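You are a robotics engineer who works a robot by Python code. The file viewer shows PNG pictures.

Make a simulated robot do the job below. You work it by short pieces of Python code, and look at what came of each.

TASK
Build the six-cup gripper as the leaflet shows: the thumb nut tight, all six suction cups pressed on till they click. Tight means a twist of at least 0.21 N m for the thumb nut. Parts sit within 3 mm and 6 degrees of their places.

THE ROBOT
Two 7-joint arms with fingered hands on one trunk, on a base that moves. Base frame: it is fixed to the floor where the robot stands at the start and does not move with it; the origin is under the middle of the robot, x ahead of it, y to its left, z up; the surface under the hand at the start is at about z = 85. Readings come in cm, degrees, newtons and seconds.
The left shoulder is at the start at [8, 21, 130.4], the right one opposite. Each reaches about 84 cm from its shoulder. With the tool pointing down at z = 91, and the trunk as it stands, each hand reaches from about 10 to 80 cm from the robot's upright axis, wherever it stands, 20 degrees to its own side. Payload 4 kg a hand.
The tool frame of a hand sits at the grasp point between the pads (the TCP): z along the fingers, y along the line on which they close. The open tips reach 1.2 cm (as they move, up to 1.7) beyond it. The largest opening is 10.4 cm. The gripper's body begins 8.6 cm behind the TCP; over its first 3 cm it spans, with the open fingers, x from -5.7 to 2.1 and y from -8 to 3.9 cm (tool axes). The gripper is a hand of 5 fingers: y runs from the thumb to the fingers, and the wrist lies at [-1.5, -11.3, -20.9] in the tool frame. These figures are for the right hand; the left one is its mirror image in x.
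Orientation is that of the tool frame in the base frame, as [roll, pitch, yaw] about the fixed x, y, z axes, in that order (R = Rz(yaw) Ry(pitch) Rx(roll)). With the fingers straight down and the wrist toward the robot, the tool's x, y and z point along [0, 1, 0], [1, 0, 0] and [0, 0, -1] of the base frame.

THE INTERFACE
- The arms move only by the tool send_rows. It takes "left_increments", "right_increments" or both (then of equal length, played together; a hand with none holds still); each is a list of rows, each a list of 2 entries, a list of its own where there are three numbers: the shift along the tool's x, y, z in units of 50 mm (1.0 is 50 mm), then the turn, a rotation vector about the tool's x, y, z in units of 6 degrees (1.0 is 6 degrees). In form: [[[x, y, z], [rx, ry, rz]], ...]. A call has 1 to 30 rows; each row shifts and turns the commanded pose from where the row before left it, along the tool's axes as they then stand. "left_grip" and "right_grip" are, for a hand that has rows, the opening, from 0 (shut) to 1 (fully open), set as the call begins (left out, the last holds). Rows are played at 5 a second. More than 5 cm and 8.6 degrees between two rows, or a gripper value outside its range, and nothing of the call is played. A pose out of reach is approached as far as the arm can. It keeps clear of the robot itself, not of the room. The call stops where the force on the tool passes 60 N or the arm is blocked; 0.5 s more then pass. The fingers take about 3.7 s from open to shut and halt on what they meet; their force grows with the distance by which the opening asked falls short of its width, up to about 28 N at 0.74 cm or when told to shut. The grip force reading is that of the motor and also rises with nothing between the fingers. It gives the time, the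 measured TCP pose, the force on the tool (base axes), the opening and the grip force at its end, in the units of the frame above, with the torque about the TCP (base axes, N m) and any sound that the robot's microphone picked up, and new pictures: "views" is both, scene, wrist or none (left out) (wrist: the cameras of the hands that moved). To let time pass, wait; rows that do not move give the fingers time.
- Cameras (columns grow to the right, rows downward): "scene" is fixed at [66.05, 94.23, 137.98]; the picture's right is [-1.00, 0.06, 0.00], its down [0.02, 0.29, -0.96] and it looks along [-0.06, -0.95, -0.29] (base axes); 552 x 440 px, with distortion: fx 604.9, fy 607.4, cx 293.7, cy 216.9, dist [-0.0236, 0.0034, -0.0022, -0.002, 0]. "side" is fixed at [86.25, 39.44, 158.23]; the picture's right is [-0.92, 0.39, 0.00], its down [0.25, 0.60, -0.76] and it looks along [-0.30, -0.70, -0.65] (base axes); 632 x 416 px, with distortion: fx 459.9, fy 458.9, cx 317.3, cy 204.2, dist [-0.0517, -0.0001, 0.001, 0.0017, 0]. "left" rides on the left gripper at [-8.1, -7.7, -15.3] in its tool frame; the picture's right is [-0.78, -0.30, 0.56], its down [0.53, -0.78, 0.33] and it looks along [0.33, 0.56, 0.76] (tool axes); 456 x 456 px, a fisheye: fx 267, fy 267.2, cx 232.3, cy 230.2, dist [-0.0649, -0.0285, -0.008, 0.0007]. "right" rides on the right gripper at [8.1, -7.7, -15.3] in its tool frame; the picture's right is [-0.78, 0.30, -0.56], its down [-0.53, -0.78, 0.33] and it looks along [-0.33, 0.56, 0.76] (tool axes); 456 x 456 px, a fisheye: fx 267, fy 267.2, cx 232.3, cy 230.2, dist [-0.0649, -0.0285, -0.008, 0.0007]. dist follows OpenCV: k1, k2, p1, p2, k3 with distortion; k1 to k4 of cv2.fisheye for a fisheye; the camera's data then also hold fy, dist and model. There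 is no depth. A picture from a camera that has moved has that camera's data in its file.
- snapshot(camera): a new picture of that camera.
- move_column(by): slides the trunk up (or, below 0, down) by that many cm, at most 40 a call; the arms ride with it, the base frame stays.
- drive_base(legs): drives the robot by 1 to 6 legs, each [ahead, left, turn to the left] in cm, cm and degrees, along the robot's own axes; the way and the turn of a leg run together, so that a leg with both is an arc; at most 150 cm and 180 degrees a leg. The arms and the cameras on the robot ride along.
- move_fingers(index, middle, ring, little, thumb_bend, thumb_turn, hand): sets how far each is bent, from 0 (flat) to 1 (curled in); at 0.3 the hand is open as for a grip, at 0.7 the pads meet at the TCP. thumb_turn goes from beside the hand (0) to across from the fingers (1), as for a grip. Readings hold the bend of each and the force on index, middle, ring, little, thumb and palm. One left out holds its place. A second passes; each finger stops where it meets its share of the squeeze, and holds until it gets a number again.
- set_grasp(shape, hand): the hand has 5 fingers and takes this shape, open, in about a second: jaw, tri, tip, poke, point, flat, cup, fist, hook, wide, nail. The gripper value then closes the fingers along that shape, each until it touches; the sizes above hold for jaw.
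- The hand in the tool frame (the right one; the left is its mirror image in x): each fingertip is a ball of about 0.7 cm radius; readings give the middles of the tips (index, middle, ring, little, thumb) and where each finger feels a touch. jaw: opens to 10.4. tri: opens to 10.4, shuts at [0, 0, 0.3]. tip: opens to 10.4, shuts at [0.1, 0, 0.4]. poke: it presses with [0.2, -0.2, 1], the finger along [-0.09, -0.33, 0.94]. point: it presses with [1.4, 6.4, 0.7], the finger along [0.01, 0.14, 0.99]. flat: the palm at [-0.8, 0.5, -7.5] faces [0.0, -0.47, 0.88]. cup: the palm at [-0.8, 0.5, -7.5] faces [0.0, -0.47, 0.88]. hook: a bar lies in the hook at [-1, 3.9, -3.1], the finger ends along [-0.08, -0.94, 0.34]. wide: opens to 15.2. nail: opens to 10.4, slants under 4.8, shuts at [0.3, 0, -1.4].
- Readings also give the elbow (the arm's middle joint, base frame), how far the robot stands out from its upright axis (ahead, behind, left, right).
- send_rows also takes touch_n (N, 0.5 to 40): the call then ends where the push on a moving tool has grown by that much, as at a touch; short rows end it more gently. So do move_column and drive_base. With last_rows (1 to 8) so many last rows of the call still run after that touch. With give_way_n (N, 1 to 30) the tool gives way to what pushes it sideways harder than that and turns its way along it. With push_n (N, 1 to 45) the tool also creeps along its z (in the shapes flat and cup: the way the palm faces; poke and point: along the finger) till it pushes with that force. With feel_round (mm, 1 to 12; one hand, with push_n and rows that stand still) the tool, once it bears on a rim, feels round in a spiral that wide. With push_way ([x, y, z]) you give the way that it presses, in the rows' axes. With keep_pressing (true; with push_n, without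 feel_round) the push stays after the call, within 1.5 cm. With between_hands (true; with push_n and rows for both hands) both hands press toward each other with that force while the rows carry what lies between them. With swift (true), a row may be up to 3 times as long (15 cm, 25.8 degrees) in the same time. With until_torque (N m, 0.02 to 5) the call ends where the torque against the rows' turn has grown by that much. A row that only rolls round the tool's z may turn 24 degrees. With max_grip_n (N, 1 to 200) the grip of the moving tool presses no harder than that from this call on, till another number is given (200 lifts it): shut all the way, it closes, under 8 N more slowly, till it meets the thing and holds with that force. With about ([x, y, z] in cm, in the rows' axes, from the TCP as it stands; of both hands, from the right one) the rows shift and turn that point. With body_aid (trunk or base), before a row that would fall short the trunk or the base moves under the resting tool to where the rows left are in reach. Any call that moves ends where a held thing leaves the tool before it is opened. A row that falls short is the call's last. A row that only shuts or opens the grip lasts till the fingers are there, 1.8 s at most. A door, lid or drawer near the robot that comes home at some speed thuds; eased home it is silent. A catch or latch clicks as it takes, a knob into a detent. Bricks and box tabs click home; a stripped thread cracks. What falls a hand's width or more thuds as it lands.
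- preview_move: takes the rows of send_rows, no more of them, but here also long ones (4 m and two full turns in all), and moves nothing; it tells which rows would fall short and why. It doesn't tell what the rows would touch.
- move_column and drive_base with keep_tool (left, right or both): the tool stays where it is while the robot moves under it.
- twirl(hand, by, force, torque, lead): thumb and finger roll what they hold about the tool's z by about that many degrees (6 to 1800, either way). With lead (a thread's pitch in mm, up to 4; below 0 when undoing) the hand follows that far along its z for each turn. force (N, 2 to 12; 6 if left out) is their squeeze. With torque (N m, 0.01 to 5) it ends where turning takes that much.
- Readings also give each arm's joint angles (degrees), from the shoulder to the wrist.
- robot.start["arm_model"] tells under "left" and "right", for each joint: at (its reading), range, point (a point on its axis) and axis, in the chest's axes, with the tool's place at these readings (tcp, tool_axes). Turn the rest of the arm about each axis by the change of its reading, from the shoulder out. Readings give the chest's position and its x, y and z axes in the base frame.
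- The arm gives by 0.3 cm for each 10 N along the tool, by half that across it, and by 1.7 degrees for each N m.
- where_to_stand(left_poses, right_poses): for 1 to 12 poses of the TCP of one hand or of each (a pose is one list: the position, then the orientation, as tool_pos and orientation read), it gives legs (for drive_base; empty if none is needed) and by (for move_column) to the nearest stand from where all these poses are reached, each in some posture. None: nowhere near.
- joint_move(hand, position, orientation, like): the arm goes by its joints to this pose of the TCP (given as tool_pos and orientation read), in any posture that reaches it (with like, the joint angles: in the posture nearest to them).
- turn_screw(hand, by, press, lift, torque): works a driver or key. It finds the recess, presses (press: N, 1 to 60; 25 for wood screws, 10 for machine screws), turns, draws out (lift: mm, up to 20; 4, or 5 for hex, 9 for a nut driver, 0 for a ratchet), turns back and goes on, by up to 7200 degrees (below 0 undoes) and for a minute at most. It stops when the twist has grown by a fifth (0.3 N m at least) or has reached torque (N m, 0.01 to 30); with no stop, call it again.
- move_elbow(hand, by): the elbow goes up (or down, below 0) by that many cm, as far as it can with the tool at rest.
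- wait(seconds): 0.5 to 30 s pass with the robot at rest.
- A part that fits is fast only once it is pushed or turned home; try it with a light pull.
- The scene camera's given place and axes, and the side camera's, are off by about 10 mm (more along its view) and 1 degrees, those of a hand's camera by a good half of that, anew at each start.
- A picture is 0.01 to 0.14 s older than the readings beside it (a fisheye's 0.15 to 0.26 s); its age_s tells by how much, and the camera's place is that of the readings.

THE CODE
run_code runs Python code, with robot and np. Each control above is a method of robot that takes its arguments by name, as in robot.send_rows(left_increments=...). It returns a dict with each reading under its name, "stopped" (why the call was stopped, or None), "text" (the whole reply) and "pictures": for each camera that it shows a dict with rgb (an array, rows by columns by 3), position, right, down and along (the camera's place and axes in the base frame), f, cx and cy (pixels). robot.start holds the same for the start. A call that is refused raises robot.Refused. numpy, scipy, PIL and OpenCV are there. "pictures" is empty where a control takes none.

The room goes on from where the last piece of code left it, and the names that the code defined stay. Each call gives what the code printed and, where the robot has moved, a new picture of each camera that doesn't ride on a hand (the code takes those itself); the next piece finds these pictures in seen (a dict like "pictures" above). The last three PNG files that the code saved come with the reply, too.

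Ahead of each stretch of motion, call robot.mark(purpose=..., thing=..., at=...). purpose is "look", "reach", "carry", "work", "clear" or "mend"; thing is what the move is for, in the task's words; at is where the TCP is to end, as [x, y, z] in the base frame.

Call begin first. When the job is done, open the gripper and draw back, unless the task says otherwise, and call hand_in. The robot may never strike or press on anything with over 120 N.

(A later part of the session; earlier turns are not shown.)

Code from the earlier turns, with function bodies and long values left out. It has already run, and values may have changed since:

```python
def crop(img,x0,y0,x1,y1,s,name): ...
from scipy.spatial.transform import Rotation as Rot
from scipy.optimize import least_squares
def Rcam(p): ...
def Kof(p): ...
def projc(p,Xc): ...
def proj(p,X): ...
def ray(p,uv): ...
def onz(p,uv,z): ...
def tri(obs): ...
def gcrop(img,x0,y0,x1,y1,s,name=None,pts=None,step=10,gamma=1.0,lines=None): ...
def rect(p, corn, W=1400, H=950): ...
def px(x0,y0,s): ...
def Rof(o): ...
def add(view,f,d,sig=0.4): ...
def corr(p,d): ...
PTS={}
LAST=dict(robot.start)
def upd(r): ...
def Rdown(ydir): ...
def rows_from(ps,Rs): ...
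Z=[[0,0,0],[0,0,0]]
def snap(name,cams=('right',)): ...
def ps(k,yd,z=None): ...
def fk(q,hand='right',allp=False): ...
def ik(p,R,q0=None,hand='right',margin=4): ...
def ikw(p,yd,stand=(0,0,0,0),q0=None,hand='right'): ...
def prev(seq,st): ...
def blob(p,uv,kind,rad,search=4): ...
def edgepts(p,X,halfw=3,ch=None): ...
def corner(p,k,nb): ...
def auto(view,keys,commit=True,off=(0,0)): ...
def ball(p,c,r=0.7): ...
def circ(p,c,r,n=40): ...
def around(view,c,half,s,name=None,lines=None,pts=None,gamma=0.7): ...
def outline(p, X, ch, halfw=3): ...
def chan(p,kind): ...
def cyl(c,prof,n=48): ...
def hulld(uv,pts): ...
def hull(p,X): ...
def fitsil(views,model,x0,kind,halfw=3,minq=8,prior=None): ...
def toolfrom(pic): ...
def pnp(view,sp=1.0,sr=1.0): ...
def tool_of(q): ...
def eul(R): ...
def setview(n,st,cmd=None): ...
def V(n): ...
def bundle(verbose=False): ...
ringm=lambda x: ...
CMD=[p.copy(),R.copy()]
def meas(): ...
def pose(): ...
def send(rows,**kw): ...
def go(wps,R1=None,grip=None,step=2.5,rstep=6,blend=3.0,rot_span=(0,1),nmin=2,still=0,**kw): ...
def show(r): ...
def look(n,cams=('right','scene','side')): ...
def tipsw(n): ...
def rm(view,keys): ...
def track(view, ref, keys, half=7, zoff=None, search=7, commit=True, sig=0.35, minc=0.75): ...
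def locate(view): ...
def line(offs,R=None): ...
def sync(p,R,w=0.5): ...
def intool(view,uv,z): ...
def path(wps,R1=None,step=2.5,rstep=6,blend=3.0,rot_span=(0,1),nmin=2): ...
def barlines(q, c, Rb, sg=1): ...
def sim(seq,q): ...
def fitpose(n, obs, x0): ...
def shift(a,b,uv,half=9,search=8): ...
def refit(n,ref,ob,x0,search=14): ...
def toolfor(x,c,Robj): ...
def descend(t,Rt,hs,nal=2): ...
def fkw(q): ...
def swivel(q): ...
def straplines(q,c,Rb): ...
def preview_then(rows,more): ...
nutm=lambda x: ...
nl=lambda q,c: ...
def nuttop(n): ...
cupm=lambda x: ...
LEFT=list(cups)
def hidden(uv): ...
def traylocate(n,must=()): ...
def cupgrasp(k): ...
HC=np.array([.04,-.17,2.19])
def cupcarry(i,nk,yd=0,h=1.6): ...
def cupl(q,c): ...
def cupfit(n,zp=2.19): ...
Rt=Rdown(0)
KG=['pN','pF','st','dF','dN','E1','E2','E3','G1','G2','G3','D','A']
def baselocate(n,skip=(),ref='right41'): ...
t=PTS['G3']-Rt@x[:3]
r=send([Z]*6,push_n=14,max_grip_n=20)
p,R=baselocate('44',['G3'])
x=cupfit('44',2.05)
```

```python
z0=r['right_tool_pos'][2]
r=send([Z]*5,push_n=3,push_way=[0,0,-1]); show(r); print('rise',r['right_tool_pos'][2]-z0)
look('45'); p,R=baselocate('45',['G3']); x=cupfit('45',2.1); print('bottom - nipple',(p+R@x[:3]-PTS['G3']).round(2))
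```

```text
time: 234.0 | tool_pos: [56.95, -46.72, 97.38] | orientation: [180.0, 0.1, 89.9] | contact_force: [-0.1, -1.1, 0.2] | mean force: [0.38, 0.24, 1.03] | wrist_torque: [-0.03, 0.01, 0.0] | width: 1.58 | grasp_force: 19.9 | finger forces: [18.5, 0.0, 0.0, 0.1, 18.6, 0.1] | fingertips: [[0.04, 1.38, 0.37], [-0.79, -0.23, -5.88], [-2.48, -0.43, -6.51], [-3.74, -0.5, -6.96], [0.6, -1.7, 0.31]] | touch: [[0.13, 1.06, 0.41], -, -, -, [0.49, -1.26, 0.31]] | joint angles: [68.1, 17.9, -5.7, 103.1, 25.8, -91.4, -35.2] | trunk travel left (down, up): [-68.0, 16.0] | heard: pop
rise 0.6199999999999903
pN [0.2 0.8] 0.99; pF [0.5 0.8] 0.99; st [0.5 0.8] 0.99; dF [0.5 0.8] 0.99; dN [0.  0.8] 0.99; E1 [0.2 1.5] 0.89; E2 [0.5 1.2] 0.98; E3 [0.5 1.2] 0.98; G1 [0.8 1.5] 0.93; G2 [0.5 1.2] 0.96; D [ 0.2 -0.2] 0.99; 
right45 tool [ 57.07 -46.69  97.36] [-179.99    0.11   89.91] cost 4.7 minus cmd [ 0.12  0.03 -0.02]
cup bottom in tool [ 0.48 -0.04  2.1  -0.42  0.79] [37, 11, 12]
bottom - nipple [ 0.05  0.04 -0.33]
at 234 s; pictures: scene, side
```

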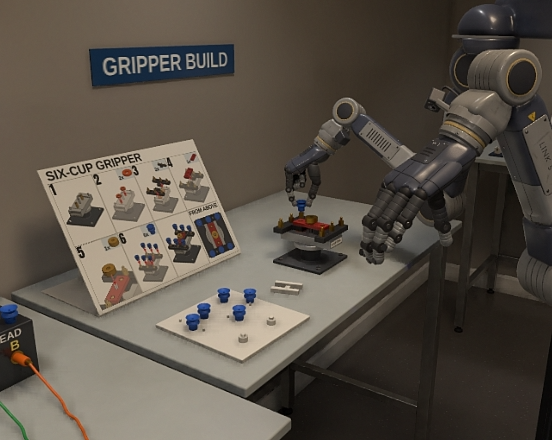

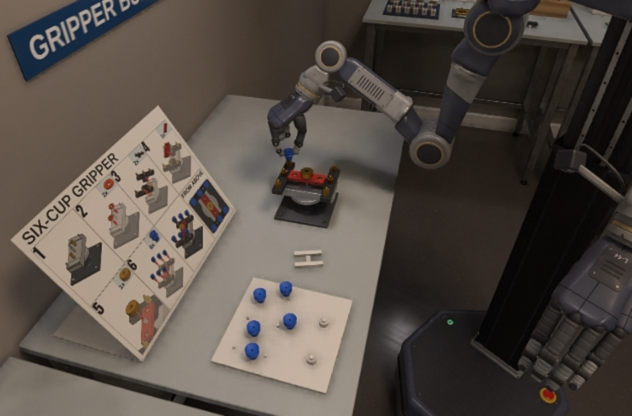

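```python
import inspect
LEFT.remove('c5')
look('46')
p,R=baselocate('46',skip=['G3'])
print(p,eul(R))
around('side46',PTS['G3']+[0,0,1],45,9,'a.png',pts=[proj(V('side46'),PTS['G3'])[0]])
around('scene46',PTS['G3']+[0,0,1],45,9,'b.png',pts=[proj(V('scene46'),PTS['G3'])[0]])
from PIL import Image
Image.fromarray(V('right46')['rgb']).resize((912,912),Image.LANCZOS).save('c.png')
print(LAST['text'])
```

```text
pN [0.2 0.8] 0.99; pF [0.5 0.8] 0.99; st [0.5 0.8] 0.99; dF [0.5 0.8] 0.99; dN [0.  0.8] 0.99; E1 [0.2 1.5] 0.88; E2 [0.5 1.2] 0.97; E3 [0.5 1.2] 0.98; G1 [0.8 1.5] 0.93; G2 [0.2 1.2] 0.96; D [ 0.2 -0.2] 0.99; 
right46 tool [ 57.07 -46.7   97.36] [-179.99    0.11   89.91] cost 5.0 minus cmd [ 0.12  0.02 -0.02]
[ 57.07112609 -46.6958281   97.36284323] [-179.99    0.11   89.91]
side46 crop x0,y0,s 243 109 9
scene46 crop x0,y0,s 256 160 9
time: 234.0
left_tool_pos: [47.7, 22.39, 111.51]
left_orientation: [-179.9, 0.0, 109.5]
left_contact_force: [-0.2, 0.2, 0.2]
left_mean force: [-0.21, -0.03, -0.23]
left_wrist_torque: [-0.02, 0.0, -0.02]
left_width: 10.34
left_grasp_force: 0.0
left_shape: jaw
left_bend: [0.3, 0.3, 0.3, 0.3, 0.3, 0.97]
left_finger forces: [0.0, 0.1, 0.1, 0.0, 0.0, 0.0]
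left_fingertips: [[-0.58, 5.76, 0.31], [1.1, 5.87, 0.36], [2.84, 6.0, -0.06], [4.36, 5.75, -1.86], [0.0, -5.9, 0.21]]
left_joint angles: [-4.5, 36.6, -2.4, 115.1, -3.0, -114.9, 4.7]
left_elbow: [23.99, 17.89, 105.17]
right_tool_pos: [56.95, -46.72, 97.38]
right_orientation: [180.0, 0.1, 89.9]
right_contact_force: [-0.1, -1.1, 0.2]
right_mean force: [0.38, 0.24, 1.03]
right_wrist_torque: [-0.03, 0.01, 0.0]
right_width: 1.58
right_grasp_force: 19.9
right_shape: tip
right_bend: [0.63, 1.0, 1.0, 1.0, 0.62, 0.99]
right_finger forces: [18.5, 0.0, 0.0, 0.1, 18.6, 0.1]
right_fingertips: [[0.04, 1.38, 0.37], [-0.79, -0.23, -5.88], [-2.48, -0.43, -6.51], [-3.74, -0.5, -6.96], [0.6, -1.7, 0.31]]
right_touch: [[0.13, 1.06, 0.41], -, -, -, [0.49, -1.26, 0.31]]
right_joint angles: [68.1, 17.9, -5.7, 103.1, 25.8, -91.4, -35.2]
right_elbow: [26.99, -31.76, 101.23]
right joints allow a turn about the tool's z of: [230.0, -170.0]
trunk travel left (down, up): [-68.0, 16.0]
robot x, y, heading: [7.45, -8.58, 19.5]
stands out: [55.7, 27.0, 27.8, 58.8]
chest position: [8.17, -8.77, 130.4]
chest axes: [[0.9426, 0.334, -0.002], [-0.334, 0.9426, 0.0011], [0.0022, -0.0004, 1.0]]
heard: pop
at 234 s; pictures: a.png, b.png, c.png
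```

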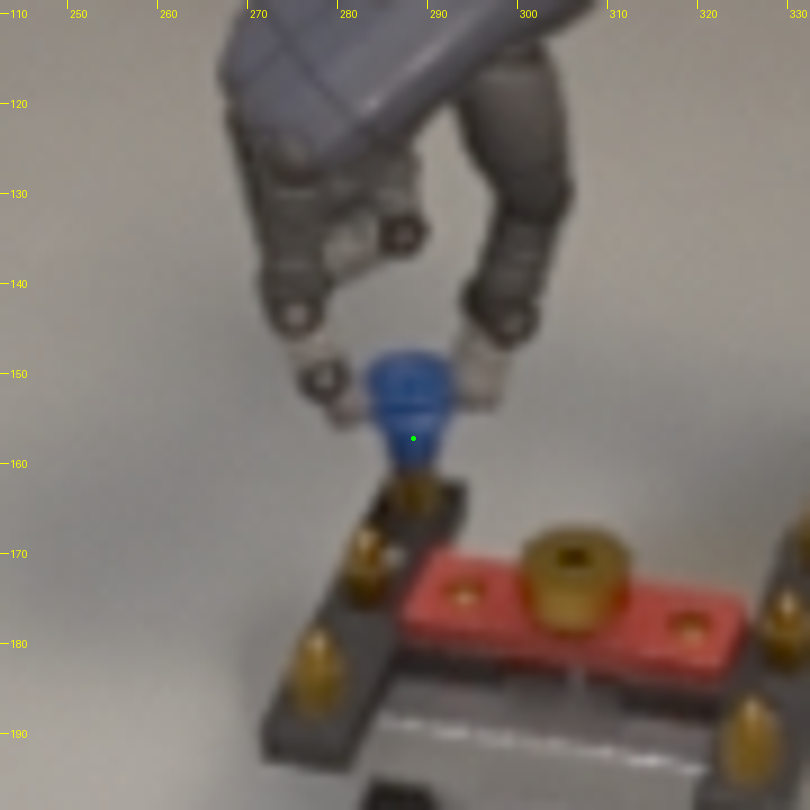

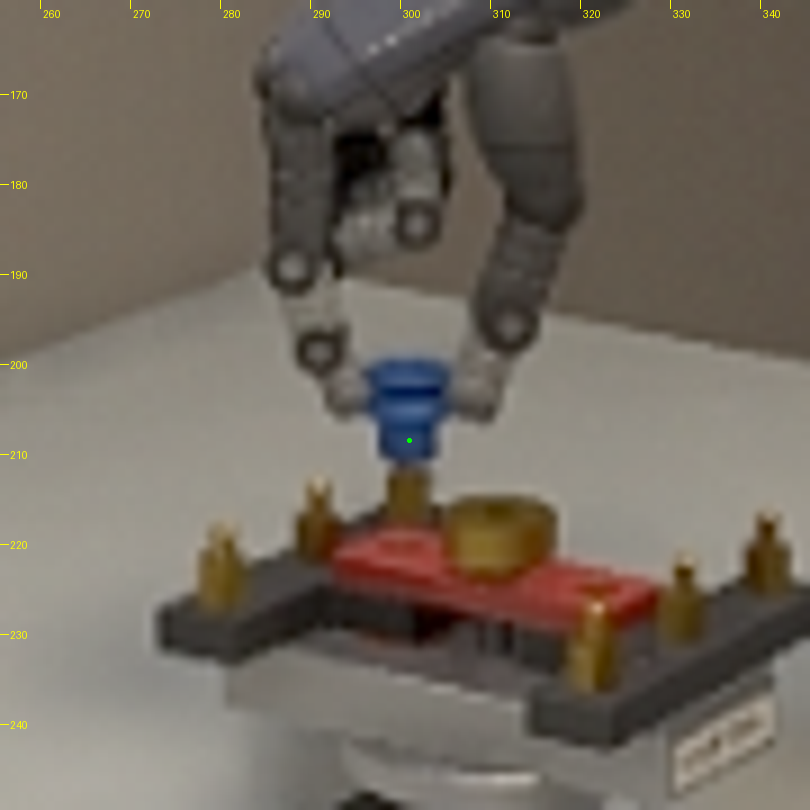

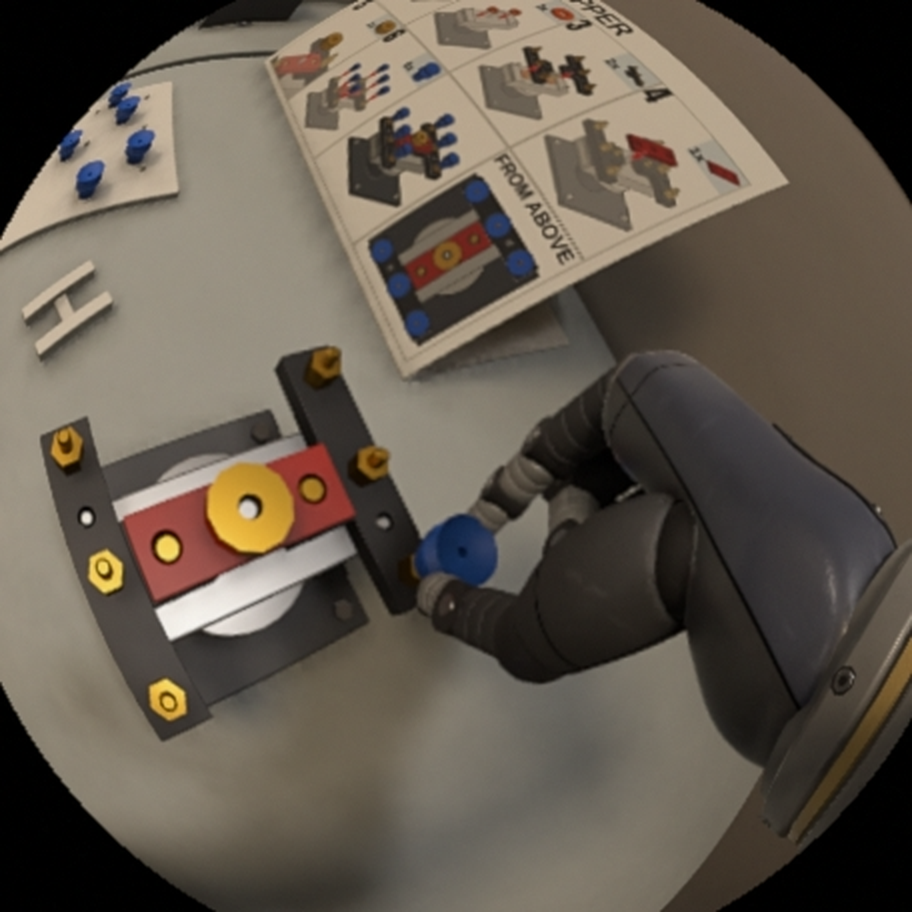

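```python
robot.mark(purpose='mend',thing='first suction cup',at=[57.1,-46.4,98.1])
CMD[0]=p.copy(); CMD[1]=R.copy()
r=send(line([[.02,.1,.03],[.04,.2,.1],[.06,.27,.25],[.06,.28,.5],[.06,.28,.75]],Rdown(0))+[Z,Z]); show(r)
look('47')
p,R=baselocate('47',skip=['G3'])
HC0=HC.copy(); HC=np.array([.3,-.1,2.12])
x=cupfit('47',2.11); HC=HC0
c=p+R@x[:3]; print('cup bottom',c.round(2),'minus nipple',(c-PTS['G3']).round(2))
for cam,nm in(('side','a.png'),('scene','b.png'),('right','c.png')):
    q=V(cam+'47'); around(cam+'47',PTS['G3']+[0,0,1],30 if cam!='right' else 45,12 if cam!='right' else 8,nm,pts=[proj(q,PTS['G3'])[0]],lines=cupl(q,c))
```

```text
meas-cmd [-0.16  0.21  0.14] [-0. -0. -0.]
time: 235.4 | tool_pos: [56.97, -46.21, 98.25] | orientation: [180.0, 0.0, 90.0] | contact_force: [0.3, -1.2, -0.1] | mean force: [-0.21, 0.07, 0.16] | wrist_torque: [0.01, -0.03, -0.04] | width: 1.5 | grasp_force: 19.8 | finger forces: [18.6, 0.0, 0.0, 0.0, 18.6, 0.0] | fingertips: [[0.27, 1.53, 0.41], [-0.79, -0.23, -5.88], [-2.48, -0.43, -6.51], [-3.74, -0.5, -6.96], [-0.05, -1.67, 0.21]] | touch: [[0.23, 1.1, 0.47], -, -, -, [0.05, -1.24, 0.28]] | joint angles: [67.7, 18.3, -5.8, 104.4, 25.7, -92.7, -34.0] | trunk travel left (down, up): [-68.0, 16.0]
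pN [0.2 1.5] 0.99; pF [0.5 1.5] 0.99; st [0.5 1.5] 0.99; dF [0.5 1.5] 0.99; dN [0.2 1.2] 0.99; E1 [0.  1.8] 0.97; E2 [0.2 1.8] 0.98; E3 [0.5 1.8] 0.98; G1 [0.5 1.8] 0.98; G2 [0.5 1.8] 0.96; D [0.2 0. ] 0.99; 
right47 tool [ 57.05 -46.14  98.15] [-179.98    0.03   89.98] cost 3.3 minus cmd [-0.08  0.28  0.04]
cup bottom in tool [ 0.27 -0.15  2.11  1.63  0.84] [32, 11, 12]
cup bottom [ 56.9  -45.87  96.05] minus nipple [-0.08  0.39  0.46]
side47 crop x0,y0,s 258 124 12
scene47 crop x0,y0,s 271 175 12
right47 crop x0,y0,s 180 238 8
at 235 s; pictures: scene, side, a.png, b.png, c.png
```

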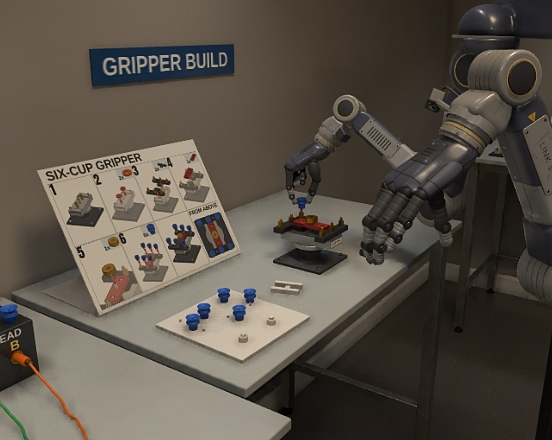

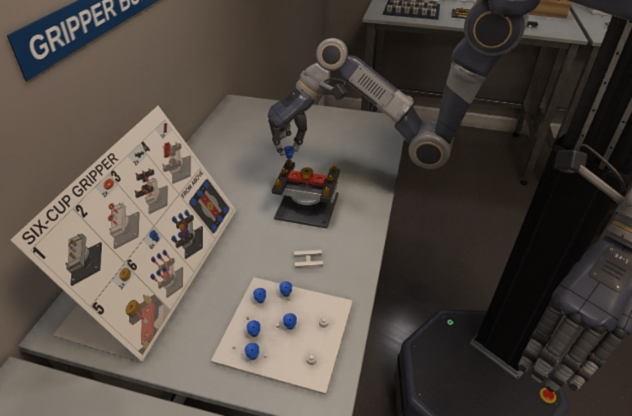

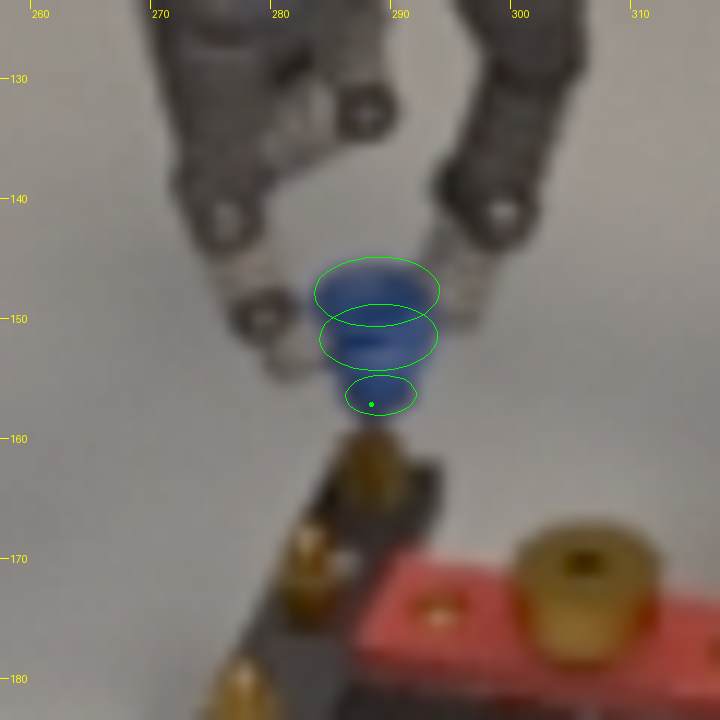

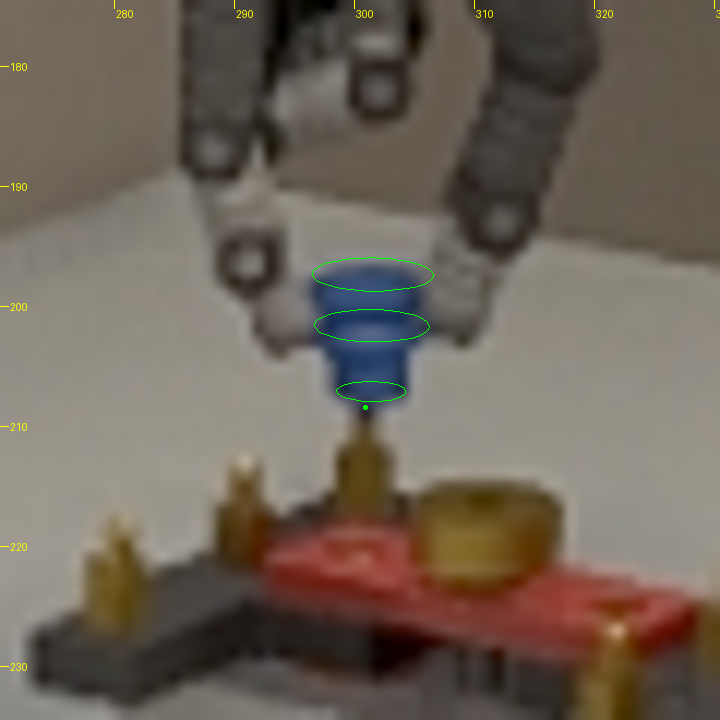

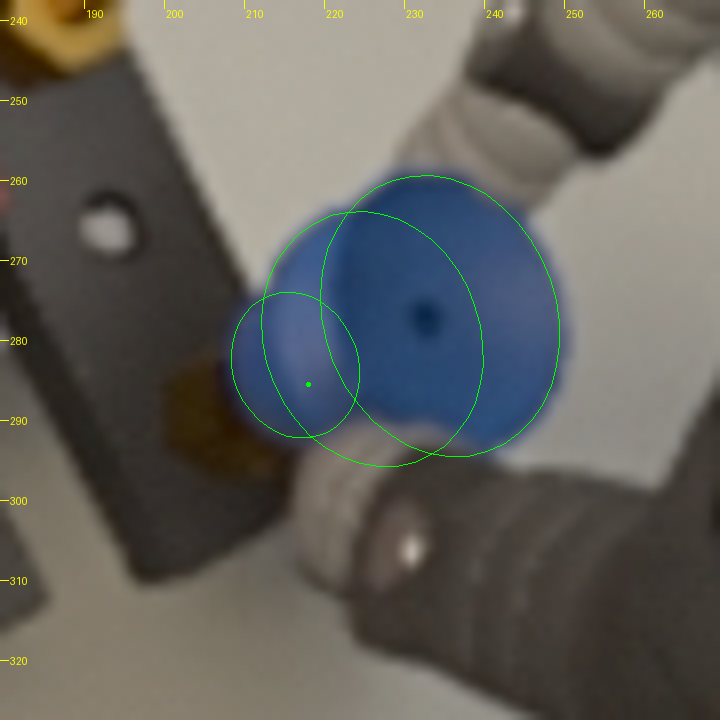

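```python
CMD[0]=p.copy()
t=PTS['G3']+[.04,.03,0]-Rdown(0)@np.r_[.25,x[1],x[2]]
robot.mark(purpose='work',thing='first suction cup',at=(t-[0,0,.85]).round(1).tolist())
r=send(descend(t,Rdown(0),[.42,.36,.28,.2,.1,0,-.1,-.2,-.35,-.5,-.6],nal=2),touch_n=5); show(r)
look('48'); p,R=baselocate('48',skip=['G3']); print('depth',(p-t).round(2))
```

```text
time: 238.0 | tool_pos: [57.19, -46.71, 97.81] | orientation: [180.0, 0.0, 90.0] | contact_force: [-1.1, 0.6, 1.2] | wrist_torque: [-0.02, 0.04, 0.01] | width: 1.52 | grasp_force: 19.9 | finger forces: [18.5, 0.0, 0.0, 0.1, 18.7, 0.1] | fingertips: [[0.27, 1.53, 0.41], [-0.79, -0.23, -5.88], [-2.48, -0.43, -6.51], [-3.74, -0.5, -6.96], [0.12, -1.72, 0.25]] | touch: [[0.13, 1.05, 0.4], -, -, -, [0.02, -1.22, 0.28]] | joint angles: [67.7, 18.7, -5.6, 102.9, 25.8, -91.9, -34.6] | stopped in row 10 (right hand): the force on the tool changed by as much as was asked; the commanded pose now lies on the row's line, as far along as the tool got
pN [-0.8  1.2] 0.99; pF [-0.8  1. ] 0.99; st [-0.8  1.2] 0.99; dF [-0.8  1.2] 0.99; dN [-0.8  1. ] 0.99; E1 [-0.5  1.8] 0.94; E2 [-0.8  1.2] 0.98; E3 [-0.8  1.2] 0.96; G1 [-0.5  1.8] 0.96; G2 [-0.8  1.8] 0.96; D [-0.5  0. ] 0.99; 
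right48 tool [ 57.33 -46.64  97.74] [-179.92    0.06   89.99] cost 5.2 minus cmd [ 0.14  0.07 -0.07]
depth [ 0.16 -0.16  0.04]
at 238 s; pictures: scene, side
```

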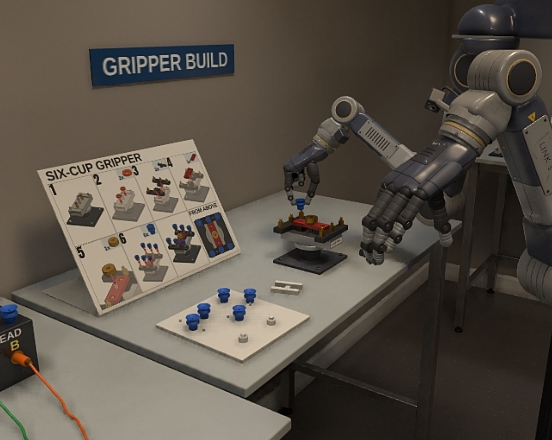

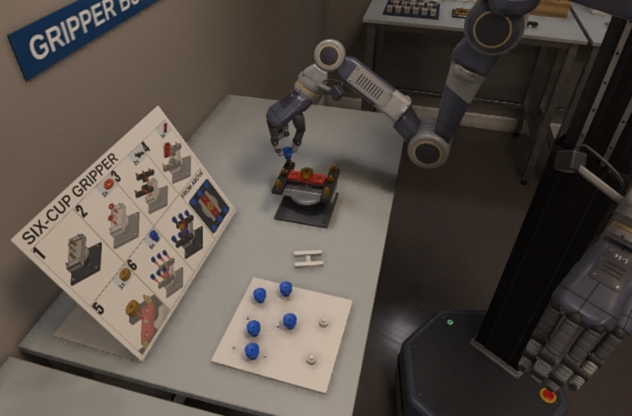

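```python
HC=np.array([.25,-.15,2.12])
x=cupfit('48',2.11); HC=HC0
c=p+R@x[:3]; print('cup bottom',c.round(2),'minus nipple',(c-PTS['G3']).round(2))
def three(n,nk,c):
    for cam,nm in(('side','a.png'),('scene','b.png'),('right','c.png')):
        q=V(cam+n); around(cam+n,PTS[nk]+[0,0,1],30 if cam!='right' else 45,12 if cam!='right' else 8,nm,pts=[proj(q,PTS[nk])[0]],lines=cupl(q,c))
three('48','G3',c)
```

```text
cup bottom in tool [ 0.36 -0.18  2.09  3.19  1.03] [33, 11, 13]
cup bottom [ 57.14 -46.29  95.64] minus nipple [ 0.16 -0.02  0.05]
side48 crop x0,y0,s 258 124 12
scene48 crop x0,y0,s 271 175 12
right48 crop x0,y0,s 176 237 8
at 238 s; pictures: a.png, b.png, c.png
```

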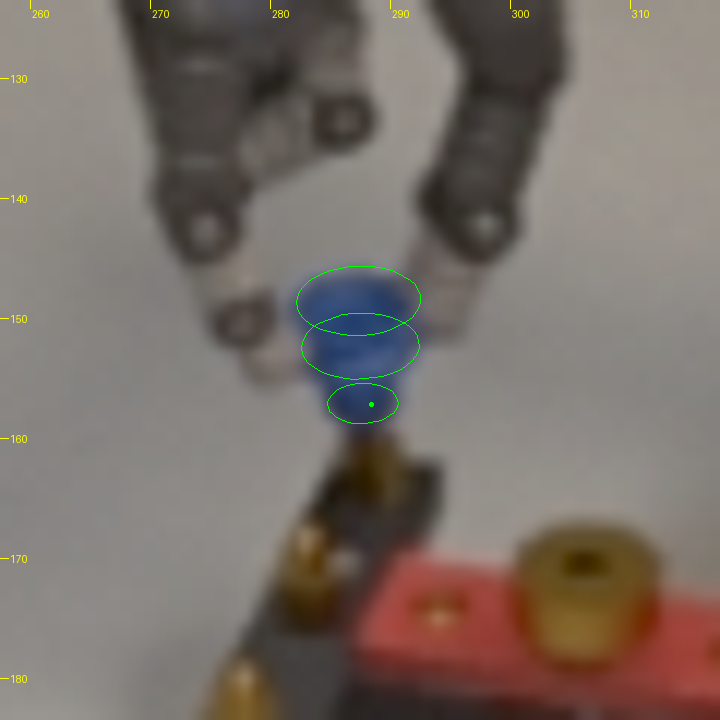

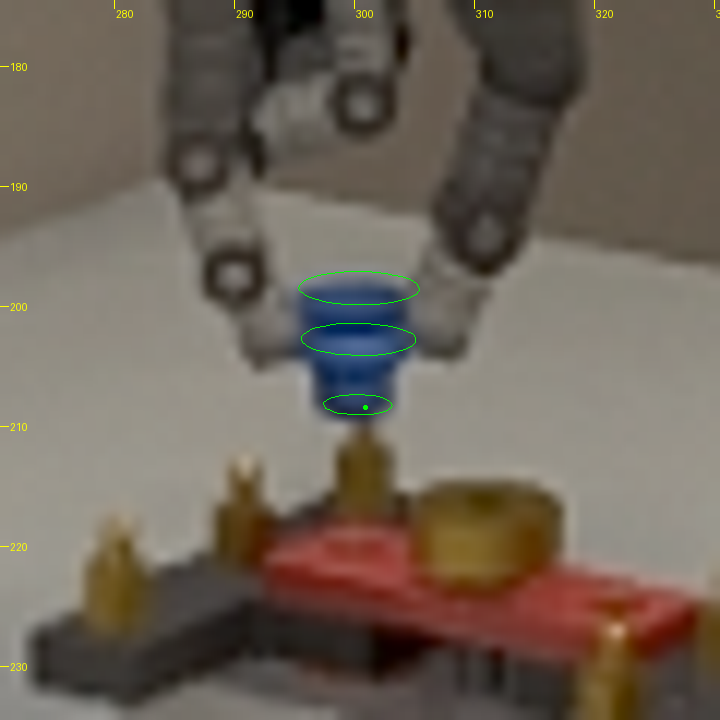

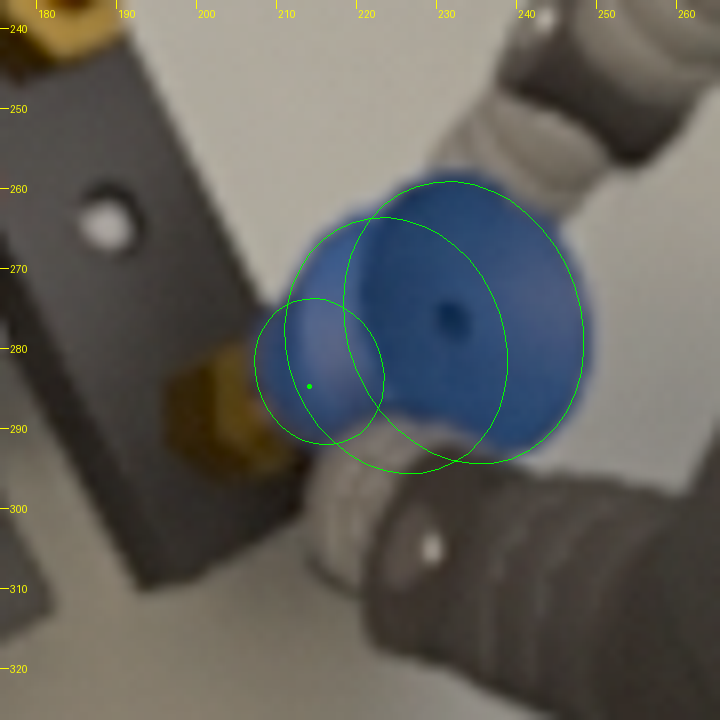

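```python
CMD[0]=p.copy(); CMD[1]=Rdown(0)
r=send(line([[-.1,.02,.05],[-.19,.04,.05],[-.19,.04,0],[-.19,.04,-.08],[-.19,.04,-.16],[-.19,.04,-.26],[-.19,.04,-.38],[-.19,.04,-.5],[-.19,.04,-.62]]),touch_n=5); show(r)
look('49'); p,R=baselocate('49',skip=['G3']); print('depth',(p-t).round(2))
HC=np.array([.25,-.15,2.12])
x=cupfit('49',2.11); HC=HC0
c=p+R@x[:3]; print('cup bottom',c.round(2),'minus nipple',(c-PTS['G3']).round(2)); three('49','G3',c)
```

```text
meas-cmd [-0.06  0.02 -0.13] [-0.1  0.  -0.1]
time: 240.1 | tool_pos: [57.08, -46.58, 96.99] | orientation: [180.0, 0.1, 89.9] | contact_force: [-0.7, -1.7, 1.7] | wrist_torque: [-0.03, 0.06, -0.04] | width: 1.55 | grasp_force: 19.7 | finger forces: [19.5, 0.0, 0.0, 0.0, 19.5, 0.0] | fingertips: [[0.27, 1.53, 0.41], [-0.79, -0.23, -5.88], [-2.48, -0.43, -6.51], [-3.74, -0.5, -6.96], [0.4, -1.78, 0.21]] | touch: [[0.18, 1.09, 0.35], -, -, -, [0.23, -1.2, 0.32]] | joint angles: [67.8, 17.5, -5.5, 102.9, 25.7, -90.8, -35.3]
pN [-0.2 -0.2] 0.98; pF [-1.   0.2] 0.98; st [-0.8  0. ] 0.99; dF [-1.5  0. ] 0.98; dN [ 0.2 -0.5] 0.99; E1 [0.8 1. ] 0.87; E2 [ 0.2 -0.5] 0.97; E3 [-0.5 -1.2] 0.97; G1 [-1.2  2. ] 0.94; G2 [-1.8  1. ] 0.95; D [0.  0.5] 0.99; 
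right49 tool [ 57.08 -46.57  97.16] [-180.      0.15   89.89] cost 7.5 minus cmd [-0.06  0.04  0.04]
depth [-0.09 -0.08 -0.54]
cup bottom in tool [ 0.34 -0.1   2.13  1.99 -0.87] [34, 10, 12]
cup bottom [ 56.97 -46.23  95.03] minus nipple [-0.01  0.03 -0.56]
side49 crop x0,y0,s 258 124 12
scene49 crop x0,y0,s 271 175 12
right49 crop x0,y0,s 183 233 8
at 240 s; pictures: scene, side, a.png, b.png, c.png
```

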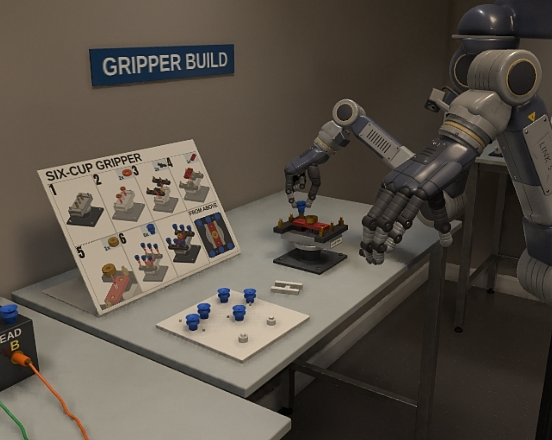

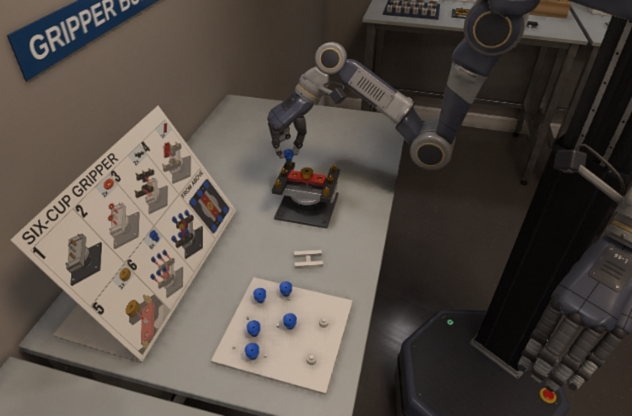

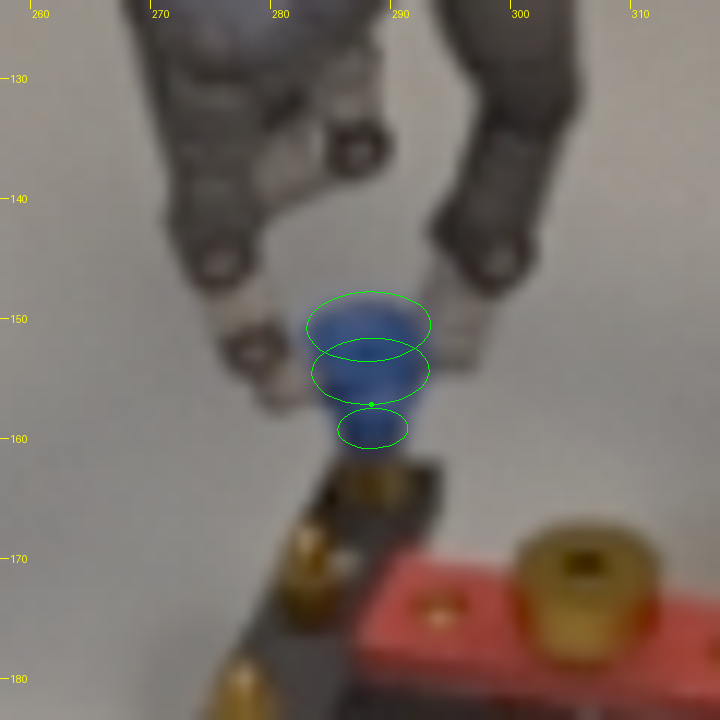

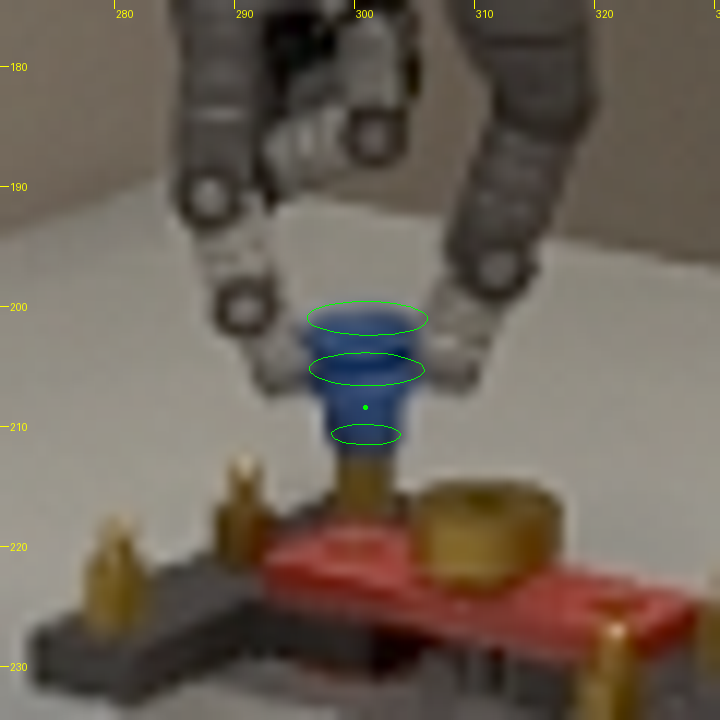

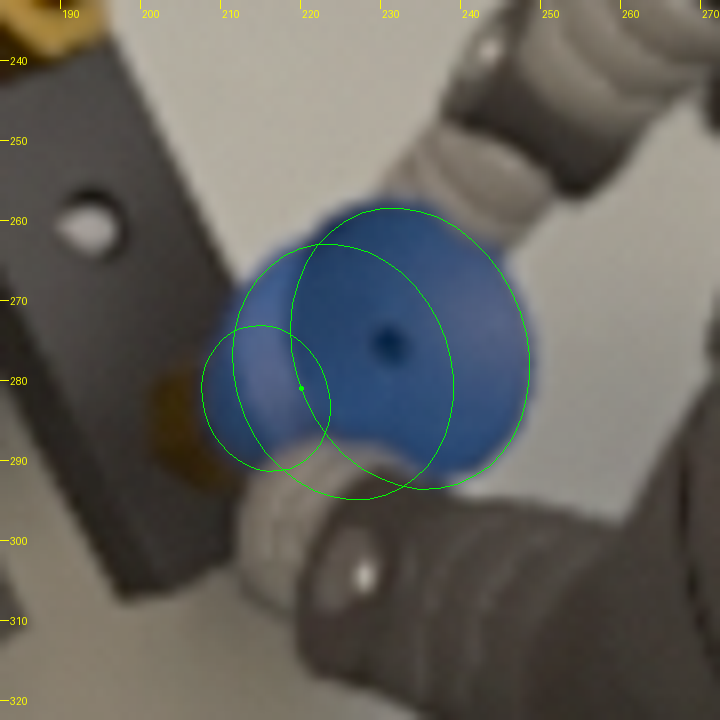

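```python
r=send(line([[0,.04*min(1,(i+1)/2),-.08*(i+1)] for i in range(13)]),touch_n=14); show(r)
look('50'); p,R=baselocate('50',skip=['G3']); print('depth',(p-t).round(2))
HC=np.array([.25,-.15,2.12])
x=cupfit('50',2.11); HC=HC0
c=p+R@x[:3]; print('cup bottom',c.round(2),'minus nipple',(c-PTS['G3']).round(2)); three('50','G3',c)
```

```text
time: 243.3 | tool_pos: [57.12, -46.71, 97.0] | orientation: [179.9, 0.1, 90.0] | contact_force: [-1.6, -2.2, 3.1] | wrist_torque: [-0.03, 0.03, 0.0] | width: 1.59 | grasp_force: 20.2 | finger forces: [18.7, 0.1, 0.1, 0.0, 20.2, 0.0] | fingertips: [[0.22, 1.36, 0.37], [-0.79, -0.23, -5.88], [-2.48, -0.43, -6.51], [-3.74, -0.5, -6.96], [0.2, -1.81, 0.21]] | touch: [[0.18, 1.02, 0.4], -, -, -, [0.17, -1.42, 0.33]] | joint angles: [67.6, 17.5, -5.4, 102.3, 25.7, -90.3, -35.6] | trunk travel left (down, up): [-68.0, 16.0] | heard: snap | stopped in row 13 (right hand): the force on the tool changed by as much as was asked; the commanded pose now lies on the row's line, as far along as the tool got
pN [0.5 1.2] 0.98; pF [1.  1.2] 0.98; st [1. 1.] 0.99; dF [1.2 1.2] 0.99; dN [0.2 1. ] 0.98; E1 [0.5 1.8] 0.86; E2 [0.5 1.8] 0.97; E3 [1. 2.] 0.97; G1 [1.  1.8] 0.93; G2 [1.  1.2] 0.94; D [ 0.5 -0.2] 0.99; 
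right50 tool [ 57.2  -46.63  96.81] [179.97   0.13  89.98] cost 5.4 minus cmd [ 0.08  0.08 -0.19]
depth [ 0.03 -0.15 -0.88]
cup bottom in tool [ 0.37 -0.22  2.06  0.41  0.38] [32, 11, 12]
cup bottom [ 56.99 -46.26  94.75] minus nipple [ 0.    0.   -0.84]
side50 crop x0,y0,s 258 124 12
scene50 crop x0,y0,s 271 175 12
right50 crop x0,y0,s 184 234 8
at 243 s; pictures: scene, side, a.png, b.png, c.png
```

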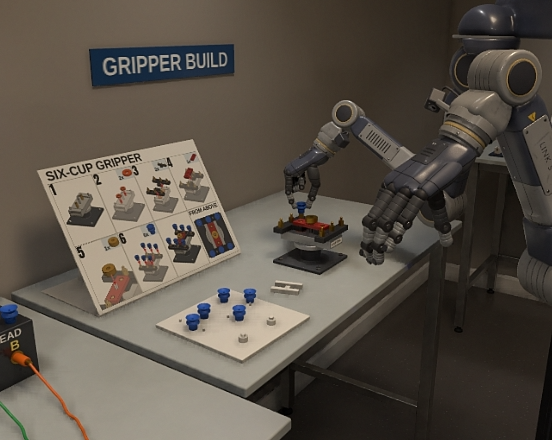

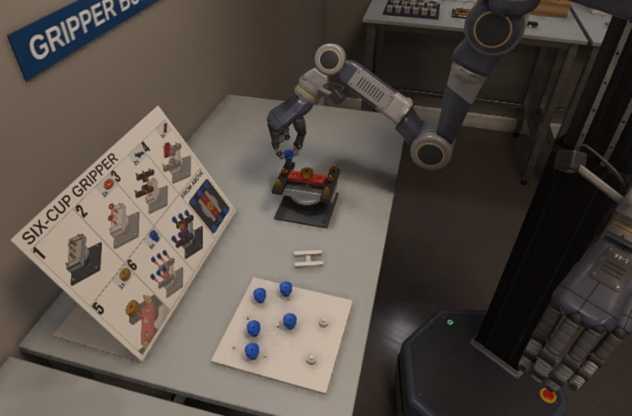

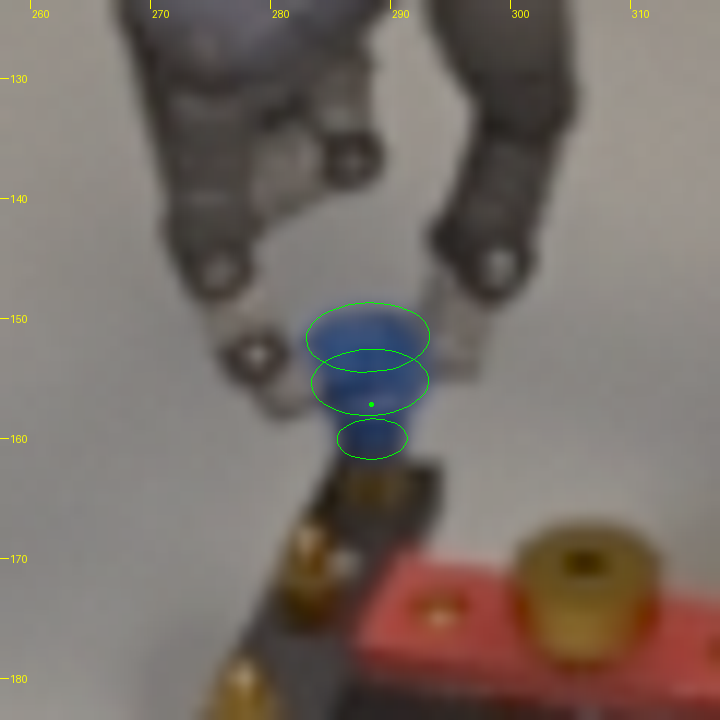

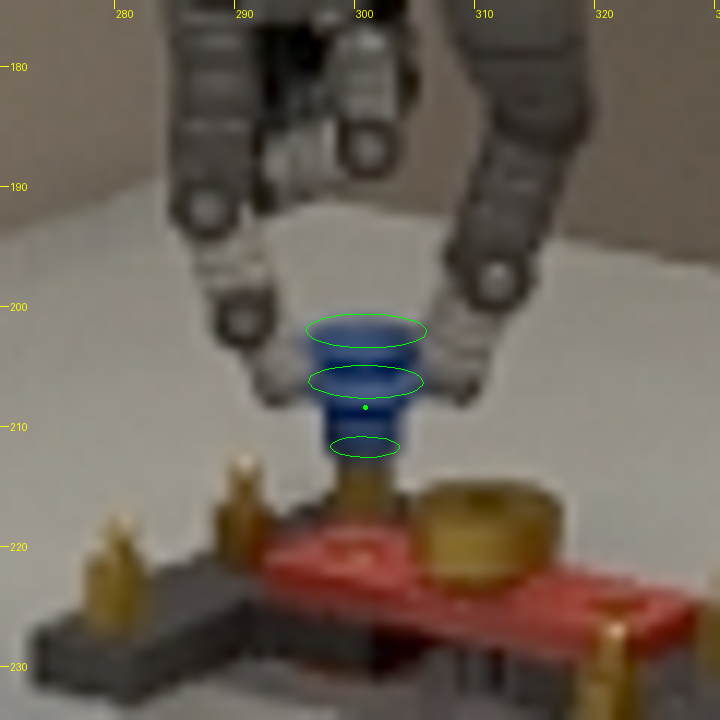

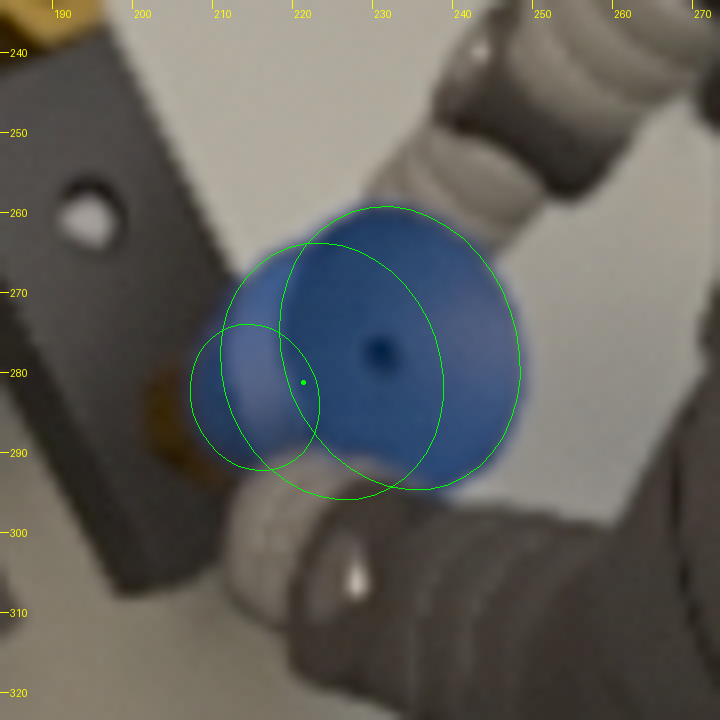

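```python
r=send(line([[0,0,.055*(i+1)] for i in range(4)])+[Z]*3); show(r)
look('51'); p,R=baselocate('51',skip=['G3']); print('depth',(p-t).round(2))
HC=np.array([.25,-.15,2.12])
x=cupfit('51',2.11); HC=HC0
c=p+R@x[:3]; print('cup bottom',c.round(2),'minus nipple',(c-PTS['G3']).round(2))
```

```text
meas-cmd [-0.04  0.01 -0.19] [ 0.1 -0.  -0.1]
time: 244.8 | tool_pos: [57.08, -46.7, 97.03] | orientation: [179.9, 0.0, 89.9] | contact_force: [0.1, -0.6, 0.7] | mean force: [-0.29, -0.33, 0.06] | wrist_torque: [-0.04, -0.07, -0.01] | width: 1.58 | grasp_force: 19.6 | finger forces: [19.4, 0.0, 0.0, 0.0, 19.5, 0.1] | fingertips: [[0.22, 1.36, 0.37], [-0.79, -0.23, -5.88], [-2.48, -0.43, -6.51], [-3.74, -0.5, -6.96], [0.2, -1.81, 0.21]] | touch: [[0.2, 1.08, 0.41], -, -, -, [0.3, -1.38, 0.29]] | joint angles: [67.7, 17.4, -5.3, 102.6, 25.7, -90.4, -35.6] | trunk travel left (down, up): [-68.0, 16.0]
pN [0.8 1.2] 0.98; pF [1.2 1.2] 0.99; st [1.2 1. ] 0.99; dF [1.5 1.2] 0.98; dN [0.5 1. ] 0.99; E1 [0.8 1.8] 0.86; E2 [1.  1.5] 0.97; E3 [1.2 1.8] 0.98; G1 [1.  1.8] 0.93; G2 [1.  1.5] 0.94; D [0.5 0. ] 0.99; 
right51 tool [ 57.14 -46.6   96.87] [179.94   0.05  89.9 ] cost 5.2 minus cmd [ 0.02  0.11 -0.35]
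depth [-0.03 -0.12 -0.82]
cup bottom in tool [ 0.35 -0.18  2.1   0.24  0.34] [33, 10, 12]
cup bottom [ 56.96 -46.25  94.78] minus nipple [-0.02  0.01 -0.81]
at 245 s; pictures: scene, side
```

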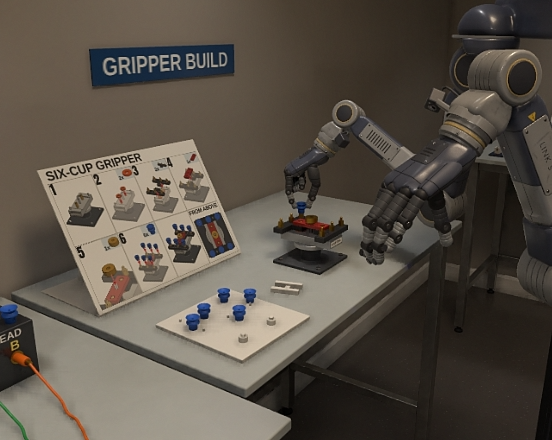

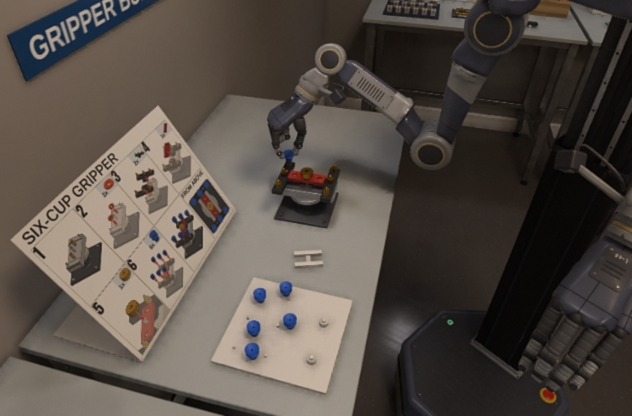

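```python
r=send(line([[0,0,.04*(i+1)] for i in range(3)])+[Z]*3); show(r)
look('52'); p,R=baselocate('52',skip=['G3']); print('depth',(p-t).round(2))
HC=np.array([.25,-.15,2.12])
x=cupfit('52',2.11); HC=HC0
c=p+R@x[:3]; print('cup bottom',c.round(2),'minus nipple',(c-PTS['G3']).round(2))
```

```text
meas-cmd [ 0.    0.08 -0.38] [ 0.1 -0.  -0.1]
time: 246.1 | tool_pos: [57.12, -46.63, 96.96] | orientation: [179.9, 0.0, 89.9] | contact_force: [1.6, -1.3, -5.4] | mean force: [1.53, -1.43, -4.22] | wrist_torque: [0.0, -0.1, -0.01] | width: 1.56 | grasp_force: 20.0 | finger forces: [19.5, 0.0, 0.1, 0.0, 17.6, 0.0] | fingertips: [[0.22, 1.36, 0.37], [-0.79, -0.23, -5.88], [-2.48, -0.43, -6.51], [-3.74, -0.5, -6.96], [0.2, -1.81, 0.21]] | touch: [[0.18, 0.96, 0.39], -, -, -, [0.27, -1.31, 0.27]] | joint angles: [67.7, 17.2, -5.2, 103.0, 25.7, -90.6, -35.5] | trunk travel left (down, up): [-68.0, 16.0]
pN [0.  0.5] 0.98; pF [0.2 0.5] 0.99; st [0.2 0.2] 0.99; dF [0.5 0.5] 0.99; dN [0.  0.2] 0.99; E1 [0.5 1. ] 0.86; E2 [0.2 0.5] 0.98; E3 [0.2 0.5] 0.97; G1 [0.  1.2] 0.94; G2 [-0.2  0.8] 0.94; D [ 0.2 -0.2] 0.99; 
right52 tool [ 57.12 -46.59  96.92] [179.92   0.07  89.9 ] cost 4.6 minus cmd [-0.    0.12 -0.42]
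depth [-0.05 -0.11 -0.78]
cup bottom in tool [ 0.35 -0.17  2.12  0.09  0.24] [33, 10, 12]
cup bottom [ 56.95 -46.24  94.8 ] minus nipple [-0.03  0.02 -0.79]
at 246 s; pictures: scene, side
```

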